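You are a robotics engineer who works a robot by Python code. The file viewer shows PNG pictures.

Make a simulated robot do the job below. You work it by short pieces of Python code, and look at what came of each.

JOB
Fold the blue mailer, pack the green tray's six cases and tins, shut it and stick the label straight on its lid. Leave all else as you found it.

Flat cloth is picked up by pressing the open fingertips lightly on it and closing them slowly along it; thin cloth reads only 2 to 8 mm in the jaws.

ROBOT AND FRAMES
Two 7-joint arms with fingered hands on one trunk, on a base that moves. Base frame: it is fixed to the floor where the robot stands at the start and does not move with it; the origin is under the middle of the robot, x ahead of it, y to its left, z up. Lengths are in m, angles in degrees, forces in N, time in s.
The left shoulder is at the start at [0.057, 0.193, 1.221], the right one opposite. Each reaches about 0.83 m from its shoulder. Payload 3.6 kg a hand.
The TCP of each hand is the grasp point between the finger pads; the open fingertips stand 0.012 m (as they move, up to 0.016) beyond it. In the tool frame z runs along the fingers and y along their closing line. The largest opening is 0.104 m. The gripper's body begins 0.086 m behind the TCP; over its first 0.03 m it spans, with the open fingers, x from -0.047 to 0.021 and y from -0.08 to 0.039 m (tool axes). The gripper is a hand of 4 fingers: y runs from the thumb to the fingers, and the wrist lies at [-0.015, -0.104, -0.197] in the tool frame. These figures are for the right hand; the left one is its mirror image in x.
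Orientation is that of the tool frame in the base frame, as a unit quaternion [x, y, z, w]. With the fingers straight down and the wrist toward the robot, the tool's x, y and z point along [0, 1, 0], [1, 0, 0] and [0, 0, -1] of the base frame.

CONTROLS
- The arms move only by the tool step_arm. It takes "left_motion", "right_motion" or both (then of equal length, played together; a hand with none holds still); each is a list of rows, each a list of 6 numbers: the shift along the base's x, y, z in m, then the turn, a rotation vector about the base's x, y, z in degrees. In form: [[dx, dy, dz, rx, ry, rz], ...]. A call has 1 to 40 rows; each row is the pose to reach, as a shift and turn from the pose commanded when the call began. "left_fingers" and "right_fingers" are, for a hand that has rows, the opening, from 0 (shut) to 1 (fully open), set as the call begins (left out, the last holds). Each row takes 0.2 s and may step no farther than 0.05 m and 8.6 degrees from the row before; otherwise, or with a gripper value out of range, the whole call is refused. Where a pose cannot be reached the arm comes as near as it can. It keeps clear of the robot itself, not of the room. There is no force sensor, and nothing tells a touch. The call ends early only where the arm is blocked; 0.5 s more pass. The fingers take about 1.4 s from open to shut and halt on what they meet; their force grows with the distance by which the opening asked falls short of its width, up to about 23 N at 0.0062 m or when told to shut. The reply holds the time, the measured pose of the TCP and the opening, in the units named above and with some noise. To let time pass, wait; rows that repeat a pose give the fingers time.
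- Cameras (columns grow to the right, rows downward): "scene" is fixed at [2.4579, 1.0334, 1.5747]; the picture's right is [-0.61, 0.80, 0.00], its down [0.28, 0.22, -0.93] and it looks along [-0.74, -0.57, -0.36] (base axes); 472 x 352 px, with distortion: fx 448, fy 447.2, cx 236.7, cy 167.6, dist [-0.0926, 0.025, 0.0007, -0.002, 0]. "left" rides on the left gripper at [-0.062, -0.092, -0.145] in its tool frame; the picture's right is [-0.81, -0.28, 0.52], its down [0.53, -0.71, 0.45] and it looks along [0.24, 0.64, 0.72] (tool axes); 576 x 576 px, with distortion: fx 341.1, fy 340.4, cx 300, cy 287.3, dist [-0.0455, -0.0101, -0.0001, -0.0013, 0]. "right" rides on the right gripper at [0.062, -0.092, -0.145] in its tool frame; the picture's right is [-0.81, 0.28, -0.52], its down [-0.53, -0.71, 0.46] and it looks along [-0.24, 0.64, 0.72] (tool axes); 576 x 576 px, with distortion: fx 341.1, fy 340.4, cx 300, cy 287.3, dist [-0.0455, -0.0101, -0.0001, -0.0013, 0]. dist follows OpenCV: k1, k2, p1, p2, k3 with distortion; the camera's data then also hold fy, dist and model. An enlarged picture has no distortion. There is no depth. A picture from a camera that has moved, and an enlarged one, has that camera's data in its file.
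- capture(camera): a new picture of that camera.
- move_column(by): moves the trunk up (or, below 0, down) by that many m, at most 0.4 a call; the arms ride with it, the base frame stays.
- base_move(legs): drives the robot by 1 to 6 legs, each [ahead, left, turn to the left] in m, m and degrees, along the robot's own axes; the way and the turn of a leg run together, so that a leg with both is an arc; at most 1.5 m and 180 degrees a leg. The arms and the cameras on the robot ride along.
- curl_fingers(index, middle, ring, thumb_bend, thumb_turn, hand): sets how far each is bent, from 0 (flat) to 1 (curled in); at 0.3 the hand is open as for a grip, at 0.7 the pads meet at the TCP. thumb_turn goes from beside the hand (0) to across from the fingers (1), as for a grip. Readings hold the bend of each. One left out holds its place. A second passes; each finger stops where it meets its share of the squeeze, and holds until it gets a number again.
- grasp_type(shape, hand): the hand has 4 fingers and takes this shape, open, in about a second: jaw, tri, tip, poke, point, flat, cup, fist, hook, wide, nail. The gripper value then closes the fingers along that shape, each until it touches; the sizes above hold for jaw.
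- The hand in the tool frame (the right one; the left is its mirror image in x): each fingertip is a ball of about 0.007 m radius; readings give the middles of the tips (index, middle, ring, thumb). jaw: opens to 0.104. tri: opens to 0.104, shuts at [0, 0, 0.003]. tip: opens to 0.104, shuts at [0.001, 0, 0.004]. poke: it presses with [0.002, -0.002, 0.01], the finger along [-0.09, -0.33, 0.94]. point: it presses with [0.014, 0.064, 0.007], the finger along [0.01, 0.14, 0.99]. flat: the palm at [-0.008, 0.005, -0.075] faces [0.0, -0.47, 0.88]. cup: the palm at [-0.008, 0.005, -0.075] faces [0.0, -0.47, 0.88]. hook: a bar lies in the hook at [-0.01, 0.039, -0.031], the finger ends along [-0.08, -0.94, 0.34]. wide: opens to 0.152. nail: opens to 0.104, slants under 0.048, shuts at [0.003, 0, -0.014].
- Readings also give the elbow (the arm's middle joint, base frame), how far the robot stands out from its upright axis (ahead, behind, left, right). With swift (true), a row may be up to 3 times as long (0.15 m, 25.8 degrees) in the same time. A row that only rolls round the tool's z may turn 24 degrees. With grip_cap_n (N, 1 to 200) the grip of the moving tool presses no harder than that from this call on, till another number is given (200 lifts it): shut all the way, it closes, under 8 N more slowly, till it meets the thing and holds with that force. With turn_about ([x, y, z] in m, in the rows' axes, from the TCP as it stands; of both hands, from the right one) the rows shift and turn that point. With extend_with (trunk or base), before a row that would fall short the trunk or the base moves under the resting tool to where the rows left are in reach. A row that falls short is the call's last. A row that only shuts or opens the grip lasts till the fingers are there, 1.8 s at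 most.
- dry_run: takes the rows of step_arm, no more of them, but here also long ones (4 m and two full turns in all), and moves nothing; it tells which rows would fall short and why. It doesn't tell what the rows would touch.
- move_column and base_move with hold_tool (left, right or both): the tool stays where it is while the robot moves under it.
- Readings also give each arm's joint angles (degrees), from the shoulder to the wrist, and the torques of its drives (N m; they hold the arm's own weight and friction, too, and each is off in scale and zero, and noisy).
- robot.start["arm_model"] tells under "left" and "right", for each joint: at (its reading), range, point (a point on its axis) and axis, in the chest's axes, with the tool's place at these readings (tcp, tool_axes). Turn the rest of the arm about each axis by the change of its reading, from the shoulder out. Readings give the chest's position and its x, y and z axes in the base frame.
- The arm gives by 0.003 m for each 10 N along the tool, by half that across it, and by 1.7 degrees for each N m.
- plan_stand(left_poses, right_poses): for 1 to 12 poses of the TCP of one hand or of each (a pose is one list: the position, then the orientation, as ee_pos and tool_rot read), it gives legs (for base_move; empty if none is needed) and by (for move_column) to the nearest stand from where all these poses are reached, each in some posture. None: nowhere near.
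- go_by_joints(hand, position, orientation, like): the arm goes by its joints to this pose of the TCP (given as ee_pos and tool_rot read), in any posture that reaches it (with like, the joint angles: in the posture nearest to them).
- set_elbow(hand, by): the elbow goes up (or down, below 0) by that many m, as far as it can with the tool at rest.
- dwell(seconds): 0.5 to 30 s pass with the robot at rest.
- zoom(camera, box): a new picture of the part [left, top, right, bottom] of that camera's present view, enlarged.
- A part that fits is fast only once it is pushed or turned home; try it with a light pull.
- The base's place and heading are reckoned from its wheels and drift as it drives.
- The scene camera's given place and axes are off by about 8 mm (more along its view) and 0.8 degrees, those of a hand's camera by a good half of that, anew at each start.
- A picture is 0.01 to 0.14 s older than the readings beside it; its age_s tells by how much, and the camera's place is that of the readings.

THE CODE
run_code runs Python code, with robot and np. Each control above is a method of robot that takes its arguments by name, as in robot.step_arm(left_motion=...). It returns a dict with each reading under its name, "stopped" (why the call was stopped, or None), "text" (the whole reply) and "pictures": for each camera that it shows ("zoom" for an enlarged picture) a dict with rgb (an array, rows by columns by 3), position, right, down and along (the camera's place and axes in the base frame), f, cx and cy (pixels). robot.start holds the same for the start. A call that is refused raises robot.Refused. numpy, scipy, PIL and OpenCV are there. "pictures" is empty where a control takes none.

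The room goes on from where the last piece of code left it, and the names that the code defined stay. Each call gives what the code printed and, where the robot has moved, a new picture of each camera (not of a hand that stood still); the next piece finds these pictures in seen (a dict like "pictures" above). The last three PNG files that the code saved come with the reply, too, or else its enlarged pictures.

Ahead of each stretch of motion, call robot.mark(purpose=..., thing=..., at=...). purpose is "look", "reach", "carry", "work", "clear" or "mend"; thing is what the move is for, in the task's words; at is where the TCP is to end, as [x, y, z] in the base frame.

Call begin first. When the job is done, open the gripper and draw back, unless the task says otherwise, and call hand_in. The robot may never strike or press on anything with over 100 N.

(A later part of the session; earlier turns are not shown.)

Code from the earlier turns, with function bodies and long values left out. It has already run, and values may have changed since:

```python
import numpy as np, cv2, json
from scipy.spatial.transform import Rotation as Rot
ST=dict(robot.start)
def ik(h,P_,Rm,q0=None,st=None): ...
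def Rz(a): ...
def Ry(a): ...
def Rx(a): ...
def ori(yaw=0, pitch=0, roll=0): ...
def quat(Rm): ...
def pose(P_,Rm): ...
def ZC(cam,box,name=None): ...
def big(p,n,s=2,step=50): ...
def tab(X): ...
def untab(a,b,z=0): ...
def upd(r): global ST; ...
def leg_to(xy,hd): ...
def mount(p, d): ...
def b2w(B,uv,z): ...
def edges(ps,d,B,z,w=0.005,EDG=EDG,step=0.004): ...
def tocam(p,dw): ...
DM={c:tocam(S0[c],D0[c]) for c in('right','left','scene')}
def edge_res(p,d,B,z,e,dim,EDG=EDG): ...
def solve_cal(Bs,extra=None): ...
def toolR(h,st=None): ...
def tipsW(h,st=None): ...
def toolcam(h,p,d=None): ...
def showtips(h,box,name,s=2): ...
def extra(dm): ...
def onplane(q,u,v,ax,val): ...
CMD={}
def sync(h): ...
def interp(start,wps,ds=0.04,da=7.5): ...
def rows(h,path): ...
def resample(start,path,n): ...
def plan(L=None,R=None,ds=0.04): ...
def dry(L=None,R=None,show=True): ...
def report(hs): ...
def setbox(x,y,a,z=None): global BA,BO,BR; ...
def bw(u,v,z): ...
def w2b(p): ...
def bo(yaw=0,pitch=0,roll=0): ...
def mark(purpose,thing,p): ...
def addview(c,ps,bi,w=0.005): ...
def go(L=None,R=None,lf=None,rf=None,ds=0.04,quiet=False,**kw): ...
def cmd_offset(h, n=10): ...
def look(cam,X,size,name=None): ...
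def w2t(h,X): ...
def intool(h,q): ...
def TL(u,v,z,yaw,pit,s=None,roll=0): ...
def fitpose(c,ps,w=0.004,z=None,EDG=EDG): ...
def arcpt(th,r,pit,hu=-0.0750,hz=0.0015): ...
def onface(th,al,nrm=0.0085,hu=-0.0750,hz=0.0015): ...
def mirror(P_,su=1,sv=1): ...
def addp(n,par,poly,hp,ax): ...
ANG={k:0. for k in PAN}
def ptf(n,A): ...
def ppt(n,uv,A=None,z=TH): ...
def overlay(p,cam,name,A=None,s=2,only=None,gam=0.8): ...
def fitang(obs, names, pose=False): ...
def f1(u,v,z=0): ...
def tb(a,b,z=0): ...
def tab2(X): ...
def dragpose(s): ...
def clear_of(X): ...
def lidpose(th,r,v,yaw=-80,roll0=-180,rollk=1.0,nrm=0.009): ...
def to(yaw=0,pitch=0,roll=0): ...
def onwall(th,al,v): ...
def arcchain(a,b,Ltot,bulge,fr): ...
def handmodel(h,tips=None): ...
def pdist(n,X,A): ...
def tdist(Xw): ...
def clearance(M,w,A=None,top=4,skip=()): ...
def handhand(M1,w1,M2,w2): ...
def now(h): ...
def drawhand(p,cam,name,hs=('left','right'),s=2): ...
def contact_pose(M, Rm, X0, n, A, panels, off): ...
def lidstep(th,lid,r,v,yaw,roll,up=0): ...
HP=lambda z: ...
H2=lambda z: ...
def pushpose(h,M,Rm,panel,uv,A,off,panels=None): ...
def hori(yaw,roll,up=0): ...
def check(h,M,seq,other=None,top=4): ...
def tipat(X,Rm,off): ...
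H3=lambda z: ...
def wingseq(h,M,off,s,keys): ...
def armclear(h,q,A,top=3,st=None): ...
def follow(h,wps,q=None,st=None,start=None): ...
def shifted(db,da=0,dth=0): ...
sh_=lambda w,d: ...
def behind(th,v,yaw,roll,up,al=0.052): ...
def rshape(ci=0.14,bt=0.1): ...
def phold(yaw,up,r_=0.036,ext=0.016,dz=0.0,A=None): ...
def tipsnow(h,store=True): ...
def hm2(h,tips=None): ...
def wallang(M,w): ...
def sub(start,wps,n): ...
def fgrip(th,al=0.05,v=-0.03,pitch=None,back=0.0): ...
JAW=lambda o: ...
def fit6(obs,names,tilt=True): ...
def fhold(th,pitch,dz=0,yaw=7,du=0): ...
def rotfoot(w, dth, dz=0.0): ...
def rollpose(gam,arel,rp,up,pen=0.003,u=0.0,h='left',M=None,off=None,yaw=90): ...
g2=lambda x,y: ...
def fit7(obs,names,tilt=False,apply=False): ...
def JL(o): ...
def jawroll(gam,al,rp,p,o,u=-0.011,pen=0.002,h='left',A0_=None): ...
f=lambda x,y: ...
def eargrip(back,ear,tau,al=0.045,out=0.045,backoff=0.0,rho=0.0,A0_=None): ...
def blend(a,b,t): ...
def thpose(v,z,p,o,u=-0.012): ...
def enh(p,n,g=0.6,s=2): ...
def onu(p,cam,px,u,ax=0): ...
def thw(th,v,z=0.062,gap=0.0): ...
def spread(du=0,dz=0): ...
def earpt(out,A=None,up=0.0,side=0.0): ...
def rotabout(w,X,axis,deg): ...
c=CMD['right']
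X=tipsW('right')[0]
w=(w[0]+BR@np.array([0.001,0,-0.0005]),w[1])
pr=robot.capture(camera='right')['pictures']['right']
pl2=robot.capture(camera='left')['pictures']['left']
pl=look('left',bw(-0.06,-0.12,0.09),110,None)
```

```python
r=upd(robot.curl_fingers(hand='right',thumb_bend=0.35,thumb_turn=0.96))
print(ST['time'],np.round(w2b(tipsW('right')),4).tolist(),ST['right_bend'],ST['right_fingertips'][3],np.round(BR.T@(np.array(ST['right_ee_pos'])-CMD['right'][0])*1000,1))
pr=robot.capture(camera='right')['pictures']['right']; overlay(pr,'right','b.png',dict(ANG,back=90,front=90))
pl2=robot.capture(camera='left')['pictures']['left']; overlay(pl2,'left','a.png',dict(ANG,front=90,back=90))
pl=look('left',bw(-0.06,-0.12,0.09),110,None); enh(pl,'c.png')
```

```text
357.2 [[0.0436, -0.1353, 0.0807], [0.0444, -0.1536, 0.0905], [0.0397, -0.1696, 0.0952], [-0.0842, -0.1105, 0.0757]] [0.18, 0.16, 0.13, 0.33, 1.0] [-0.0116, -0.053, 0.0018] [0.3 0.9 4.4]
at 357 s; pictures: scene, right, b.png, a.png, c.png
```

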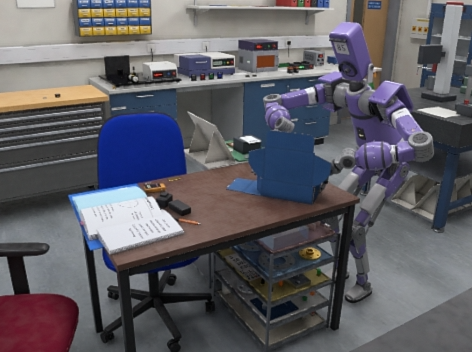

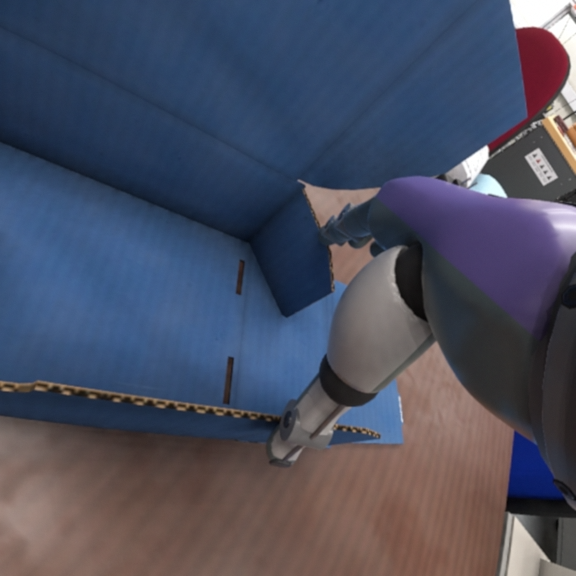

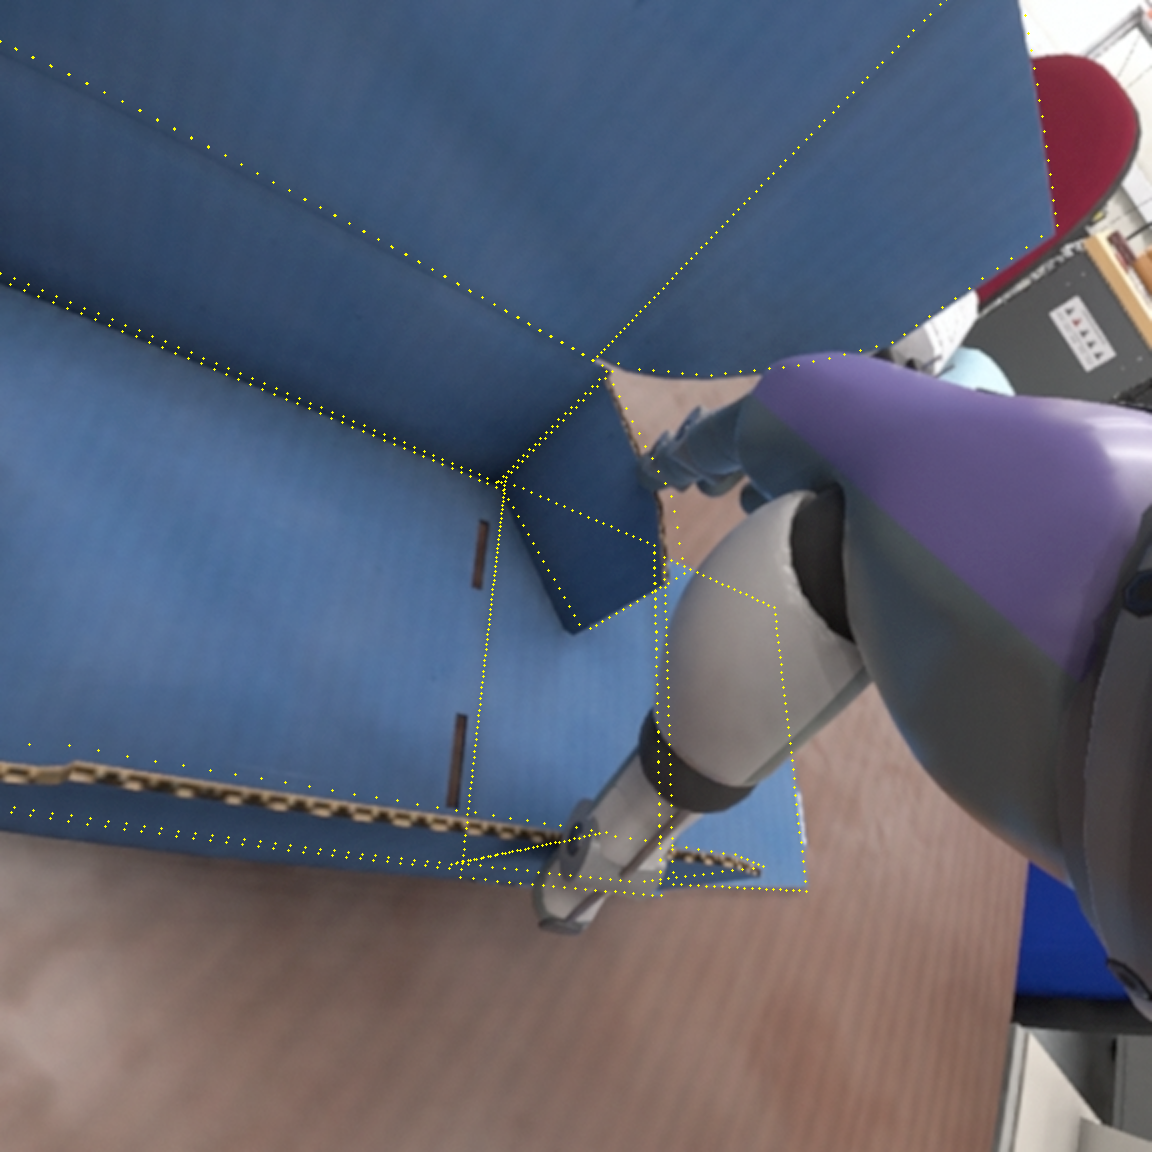

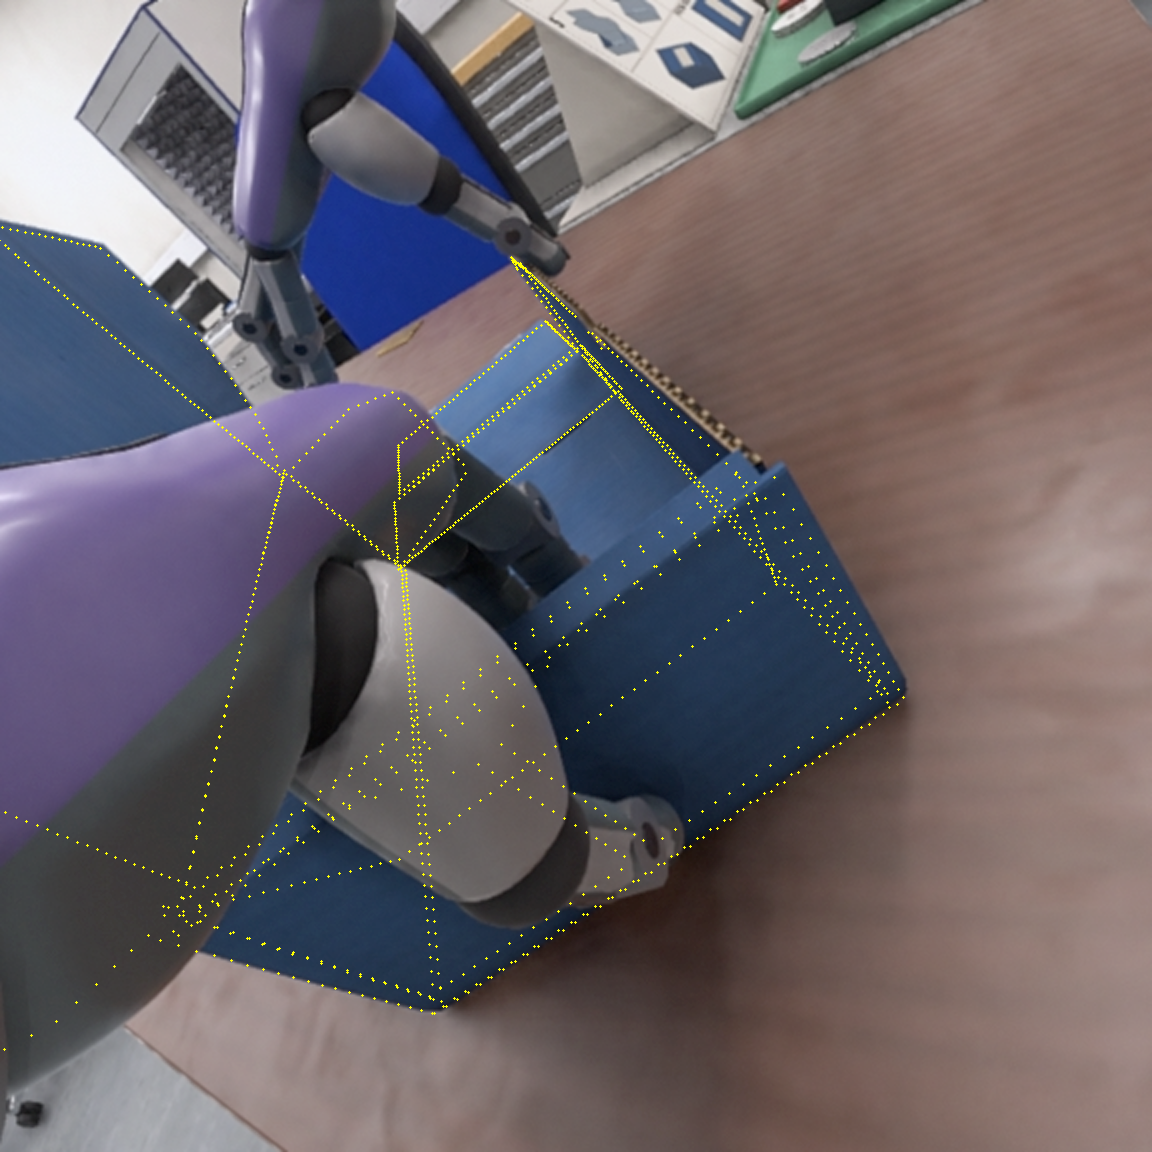

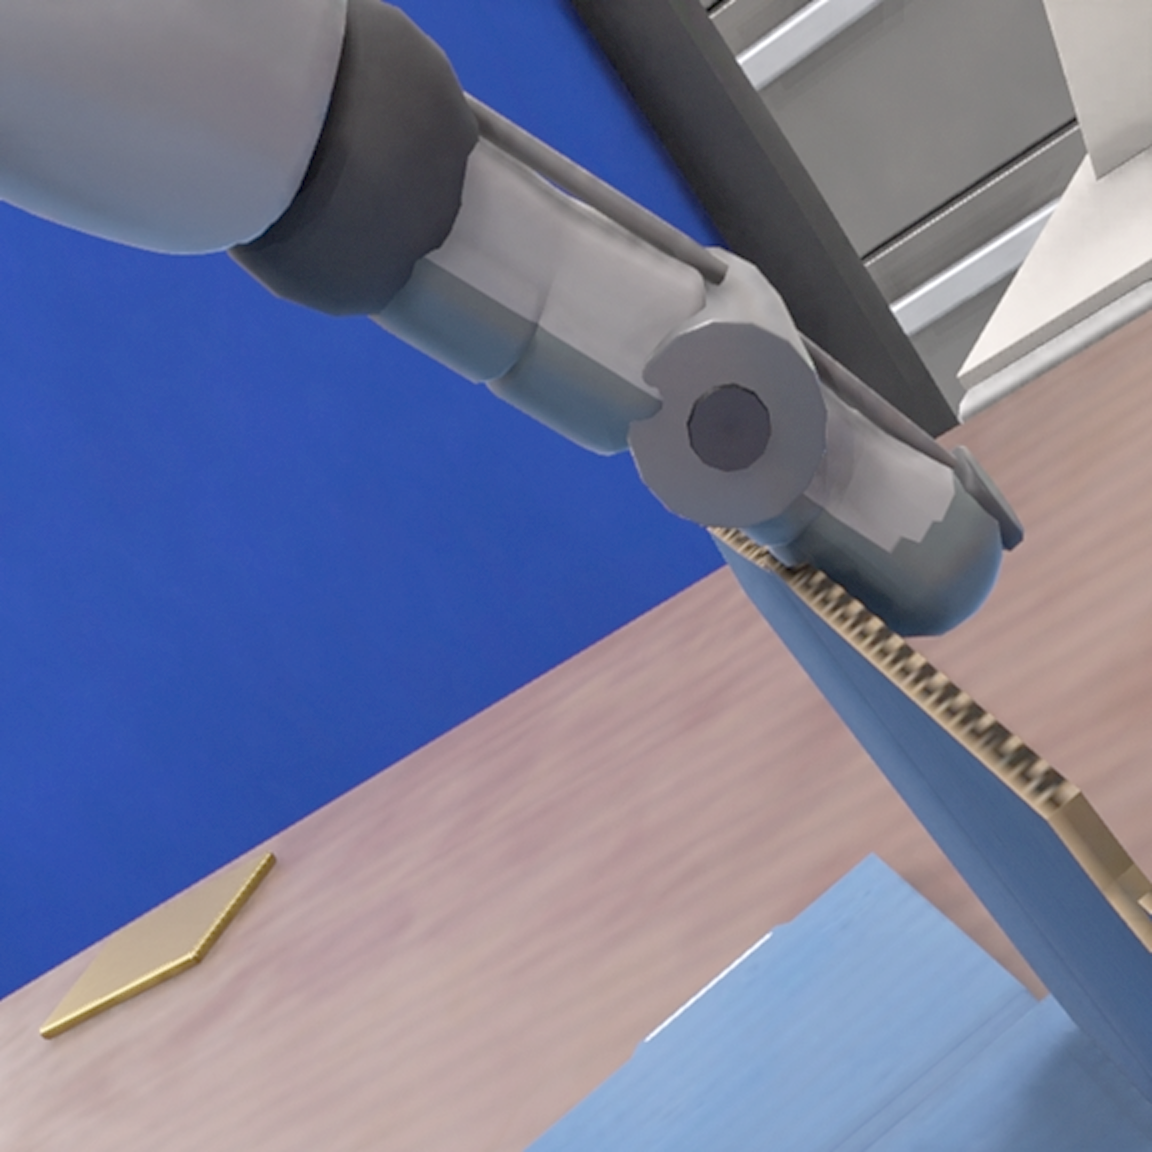

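```python
ANG.update(front=88.5,back=90,ebR=55)
mark('work','left inner wall of the mailer',thpose(0.1255,0.030,5,0.06)[0])
for (p,o,z) in [(10,0.2,0.030),(7,0.09,0.0295),(5,0.0,0.029)]:
    w=thpose(0.1255,z,p,max(o,0.06)+0.02,u=-0.013)
    r=go(L=[w],lf=o,ds=0.003,quiet=True)
    print(ST['time'],np.round(w2b(tipsW('left')),4).tolist(),ST['left_bend'],ST['left_opening'],np.round(BR.T@(np.array(ST['left_ee_pos'])-CMD['left'][0])*1000,1),ST['left_joint angles'][-1],[l for l in r['text'].split('\n') if 'click' in l.lower()])
    if r.get('stopped'): break
pr=robot.capture(camera='right')['pictures']['right']; overlay(pr,'right','b.png')
pl2=robot.capture(camera='left')['pictures']['left']; overlay(pl2,'left','a.png',dict(ANG,stL=90,iwL=90,owL=90))
pl=look('left',bw(-0.07,0.115,0.08),110,None); enh(pl,'c.png')
```

```text
358.4 [[-0.0174, 0.0941, 0.0368], [-0.0008, 0.0951, 0.0364], [0.0157, 0.0936, 0.0383], [-0.0115, 0.1145, 0.0356]] [0.68, 0.67, 0.66, 0.65, 1.0] 0.0173 [ 1.3 -0.2  0.4] 171.8 []
359.3 [[-0.0182, 0.1014, 0.0332], [-0.0021, 0.103, 0.0352], [0.0139, 0.1022, 0.0378], [-0.0128, 0.1197, 0.0326]] [0.69, 0.69, 0.68, 0.66, 1.0] 0.0114 [0.8 0.5 0.9] 172.6 []
360.1 [[-0.0168, 0.1036, 0.0309], [-0.0, 0.1059, 0.0326], [0.0157, 0.1051, 0.0346], [-0.0118, 0.1225, 0.0309]] [0.68, 0.7, 0.7, 0.67, 1.0] 0.0094 [2.1 1.2 0.1] 172.6 []
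at 360 s; pictures: scene, right, left, b.png, a.png, c.png
```

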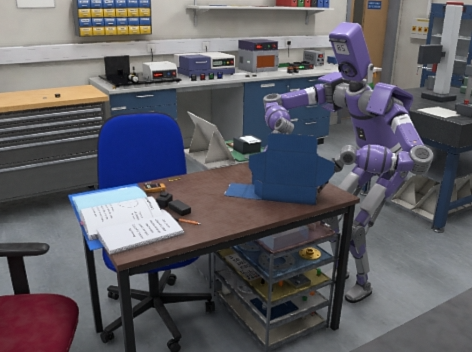

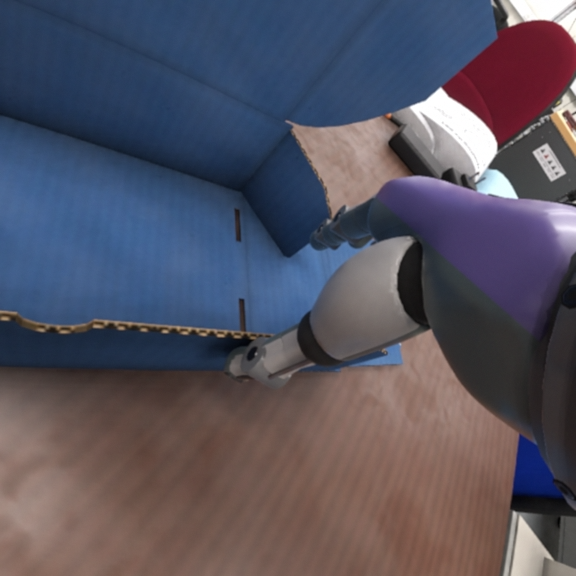

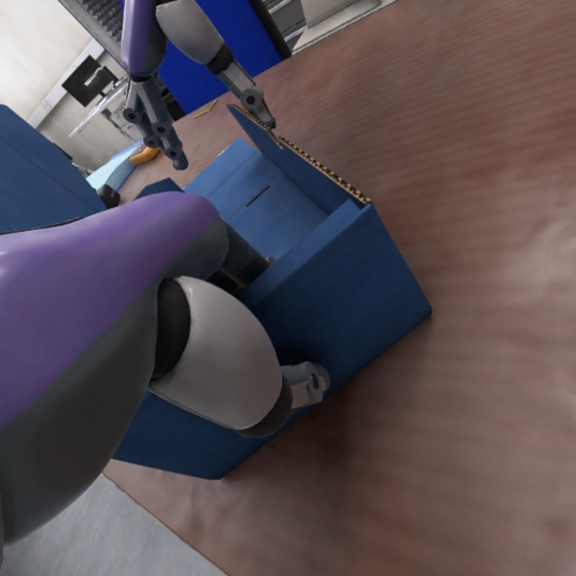

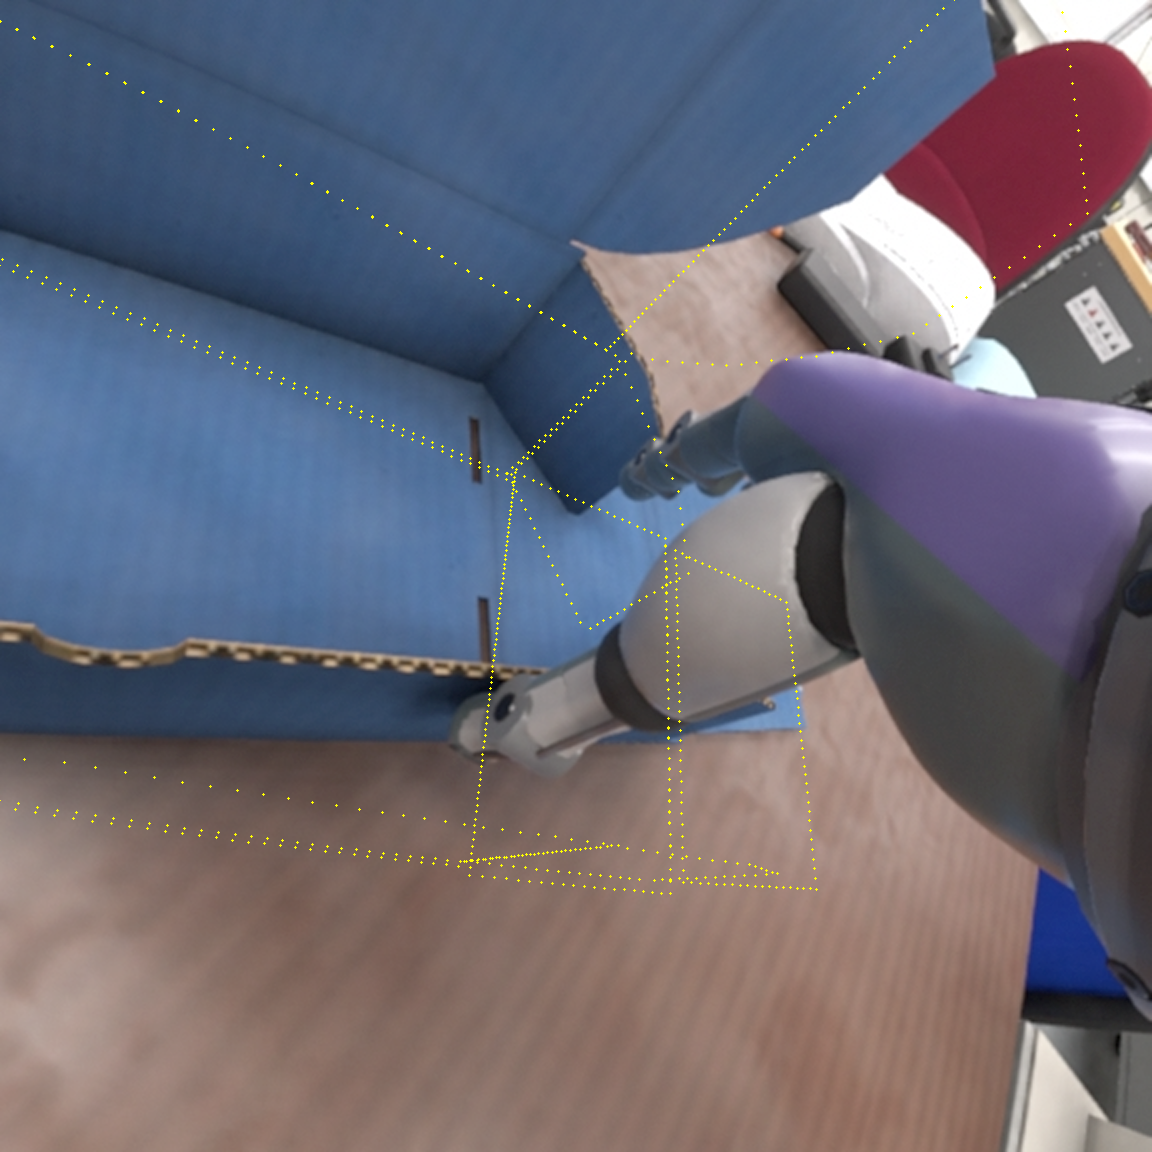

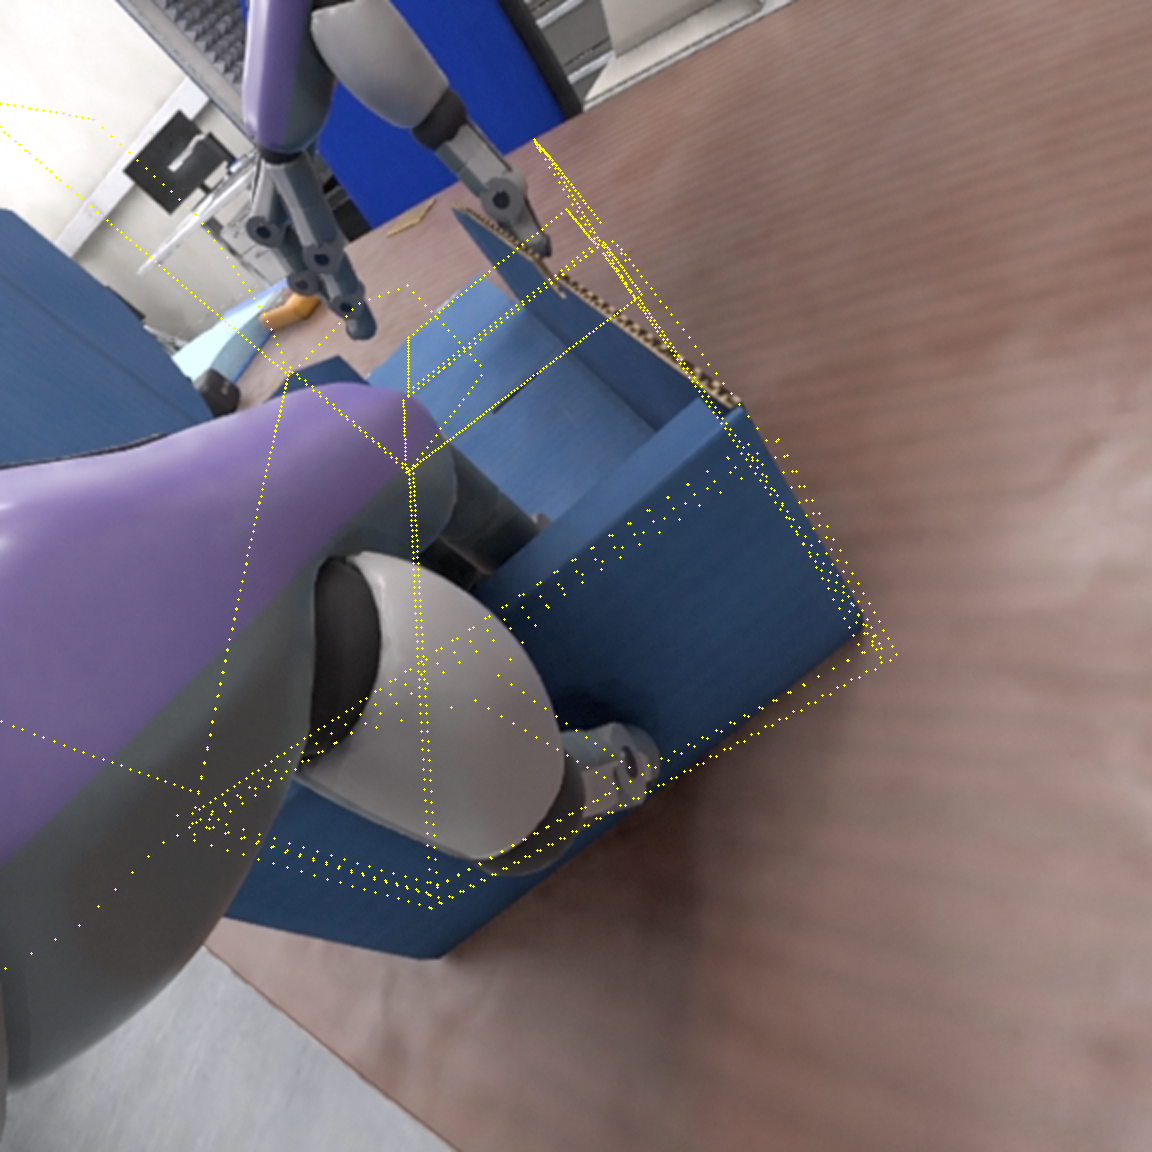

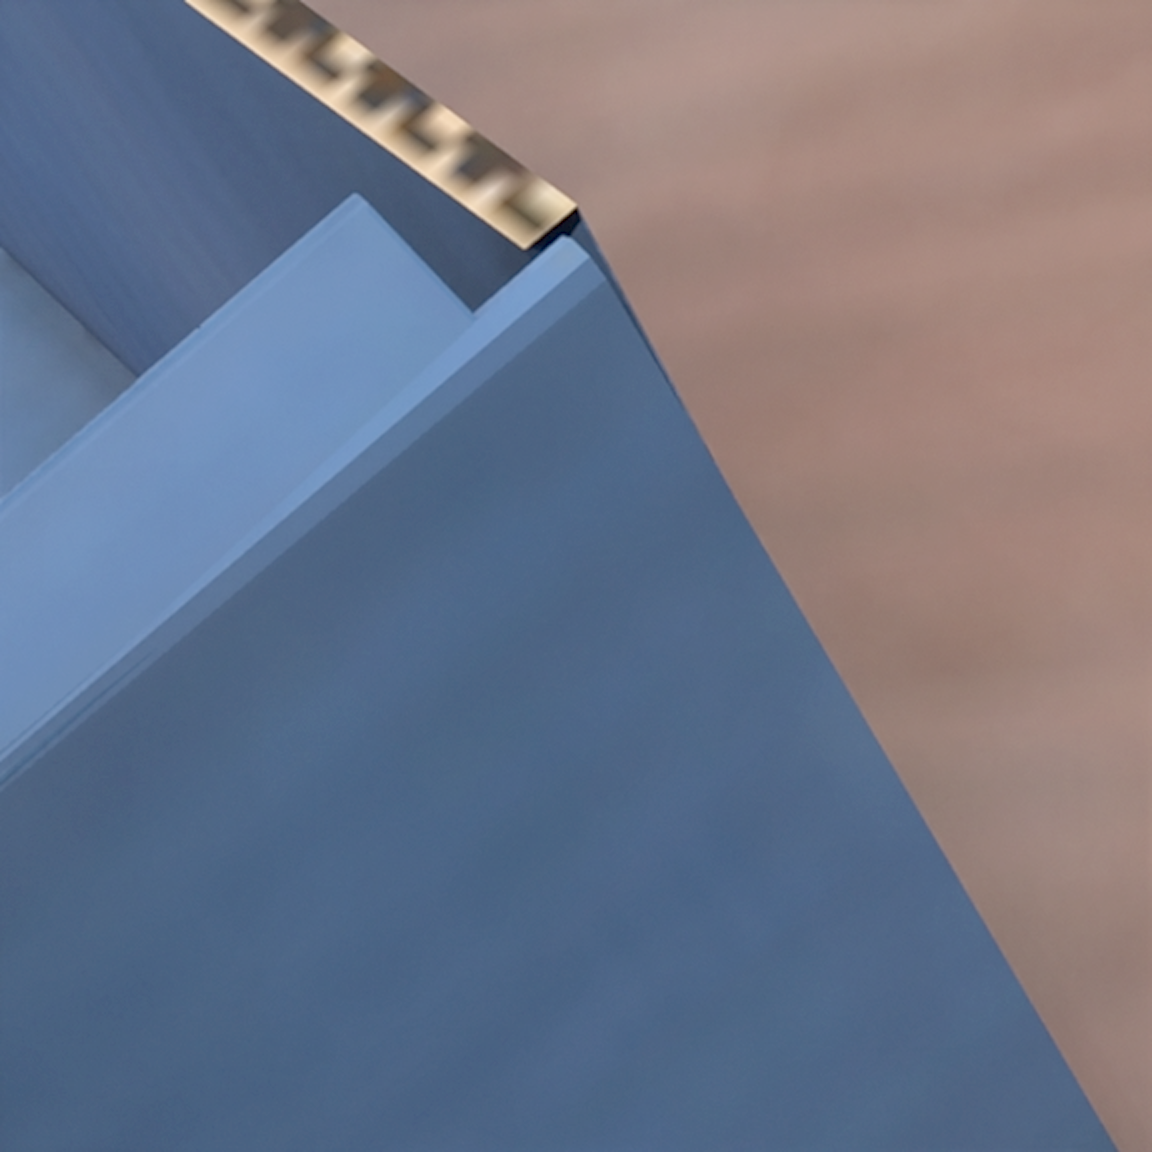

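```python
print(r['text'][:60]); report(['right'])
obs=[(pr,'right','iwR',(-0.0712,-0.2857),f(804,729)),(pr,'right','efR',(-0.14,-0.1878),f(770,704)),(pr,'right','back',(0.157,-0.1153),f(586,251)),(pr,'right','ebR',(0.081,-0.186),f(576,513)),(pr,'right','dfR',(0.275,-0.1794),f(996,76)),(pr,'right','base',(0.0406,-0.112,0.003),f(476,450)),(pr,'right','front',(-0.148,0.0),f(110,661)),
(pl2,'left','owL',(-0.078,0.2005),f(743,408)),(pl2,'left','owL',(-0.078,0.1183),f(863,626)),(pl2,'left','owL',(0.078,0.1183),f(440,957)),(pl2,'left','efR',(-0.14,-0.1878),f(455,210)),(pl2,'left','base',(-0.0406,-0.112,0.003),f(516,391)),(pl2,'left','ebR',(0.14,-0.1878),f(338,355))]
fit7(obs,['front','back','ebR','owL'],apply=True)
print(np.round(w2b(tipsW('left')),4).tolist(),np.round(w2b(tipsW('right')),4).tolist())
for px in [(357,195),(472,315),(565,237),(605,278),(580,208),(527,248)]:
    print(px,[np.round(onu(pl,'left',f(*px),z,2),4).tolist() for z in(0.082,0.085,0.088)])
print(w2b(mount(pl,DM['left'])['position']))
ps=look('scene',bw(0.075,0.115,0.06),45,None); enh(ps,'a.png')
```

```text
time: 360.1
left_ee_pos: [0.7901, 0.2058, 0.7736]
left_tool_
right t 360.1 box [-0.0319 -0.117   0.0705] err mm [-1.3  0.8 -1.3] deg [-0.2 -0.1 -0.2] open 0.0836 bend [0.21, 0.16, 0.13, 0.33, 0.91]
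   q [107.9, 31.5, -91.9, 101.5, 43.6, -67.5, 59.6] tau [17.56, -0.24, 7.62, 1.38, -0.79, 0.31, 0.07]
   tips [[0.011, 0.0713, -0.0038], [-0.0111, 0.0825, -0.0139], [-0.0281, 0.0833, -0.0172], [0.0212, -0.027, 0.0055]]
{'front': 87.0, 'back': 91.2, 'ebR': 53.9, 'owL': 90.5} pose [21.6  2.9 10.4] res [0, -1, 5, 1, 0, 2, 0, 1, 1, -1, 0, -1, 0, -1, 0, 0, 3, -1, -2, 3, 2, 3, 0, 1, 0, -1]
table [0.2607 0.4563 0.    ] 49.0
[[-0.0195, 0.1059, 0.0309], [-0.0026, 0.1052, 0.0326], [0.0127, 0.1016, 0.0346], [-0.0112, 0.1236, 0.0309]] [[-0.0068, -0.1339, 0.0714], [-0.0073, -0.158, 0.0831], [-0.0148, -0.1729, 0.0879], [-0.0877, -0.0768, 0.0639]]
(357, 195) [[-0.075, 0.1043, 0.082], [-0.0742, 0.1084, 0.085], [-0.0733, 0.1125, 0.088]]
(472, 315) [[-0.0741, 0.1144, 0.082], [-0.0733, 0.1182, 0.085], [-0.0725, 0.1219, 0.088]]
(565, 237) [[-0.0784, 0.1145, 0.082], [-0.0774, 0.1182, 0.085], [-0.0765, 0.122, 0.088]]
(605, 278) [[-0.078, 0.1177, 0.082], [-0.0771, 0.1213, 0.085], [-0.0762, 0.125, 0.088]]
(580, 208) [[-0.0795, 0.1138, 0.082], [-0.0785, 0.1176, 0.085], [-0.0776, 0.1213, 0.088]]
(527, 248) [[-0.0772, 0.1136, 0.082], [-0.0763, 0.1173, 0.085], [-0.0754, 0.1211, 0.088]]
[-0.0526  0.2163  0.1637]
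at 360 s; pictures: a.png
```

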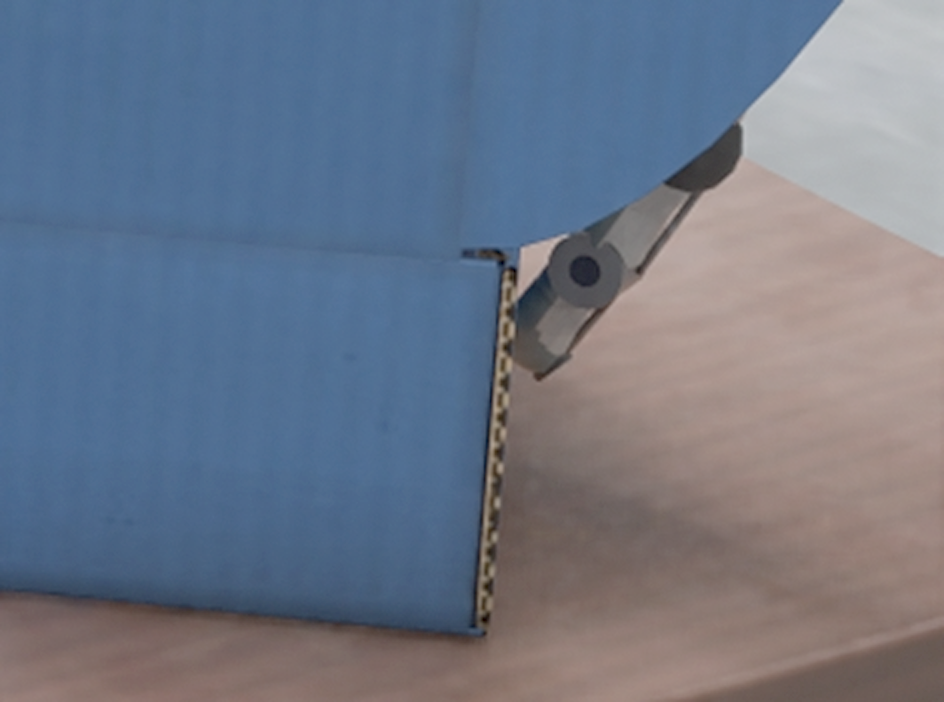

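```python
ANG.update(stL=63,iwL=117)
c=CMD['right']; MLn=hm2('left'); wl=now('left')
PT=np.array([0.0137,0.0622,0.0005]); Rm=bo(-14,-16)
wH=tipat(bw(-0.058,0.1145,0.103),Rm,PT); wA=tipat(bw(-0.062,0.08,0.118),bo(-14,-12),PT)
mid=(bw(-0.108,0.035,0.128),bo(-16,0))
wps=[sh_(c,(-0.008,0.001,0.004))+(0.006,),sh_(c,(-0.014,0.006,0.04))+(0.02,),(bw(-0.085,-0.04,0.128),blend(c[1],mid[1],0.5)),mid]
t=dry(R=wps+[wA,wH])
if t.startswith('every'):
    mark('reach','top of the left side wall of the mailer',wH[0])
    go(R=wps,quiet=True)
    r=upd(robot.grasp_type(shape='point',hand='right'))
    report(['right','left'])
    pr=robot.capture(camera='right')['pictures']['right']; overlay(pr,'right','a.png')
    z1=look('right',bw(-0.02,0.11,0.04),170,None); enh(z1,'b.png',0.5)
    pl2=robot.capture(camera='left')['pictures']['left']; overlay(pl2,'left','c.png')
```

```text
every row is in reach
right t 363.8 box [-0.1079  0.0322  0.126 ] err mm [ 0.1 -2.8 -2. ] deg [-0.2  0.1  0.1] open 0.0001 bend [0.26, 0.99, 0.96, 1.0, 0.61]
   q [110.1, 31.2, -89.2, 126.2, 45.3, -75.5, 66.8] tau [14.78, 0.05, 7.02, 1.11, -0.66, 0.32, 0.0]
   tips [[0.0143, 0.062, 0.0008], [-0.0092, -0.0074, -0.0561], [-0.0252, -0.0116, -0.0563], [0.018, 0.034, -0.0273]]
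left t 363.8 box [-0.0122  0.116   0.0326] err mm [ 1.8  0.8 -0.4] deg [0.  0.  0.1] open 0.0086 bend [0.69, 0.7, 0.71, 0.67, 1.0]
   q [53.0, 59.2, -39.8, 121.3, -116.9, 51.2, 172.6] tau [7.74, 6.93, 5.93, 3.44, 0.01, -0.82, -0.01]
   tips [[-0.0067, 0.0096, 0.0025], [0.0116, 0.0077, 0.0025], [0.0287, 0.0061, -0.0008], [-0.0012, -0.009, 0.0018]]
at 364 s; pictures: scene, right, a.png, b.png, c.png
```

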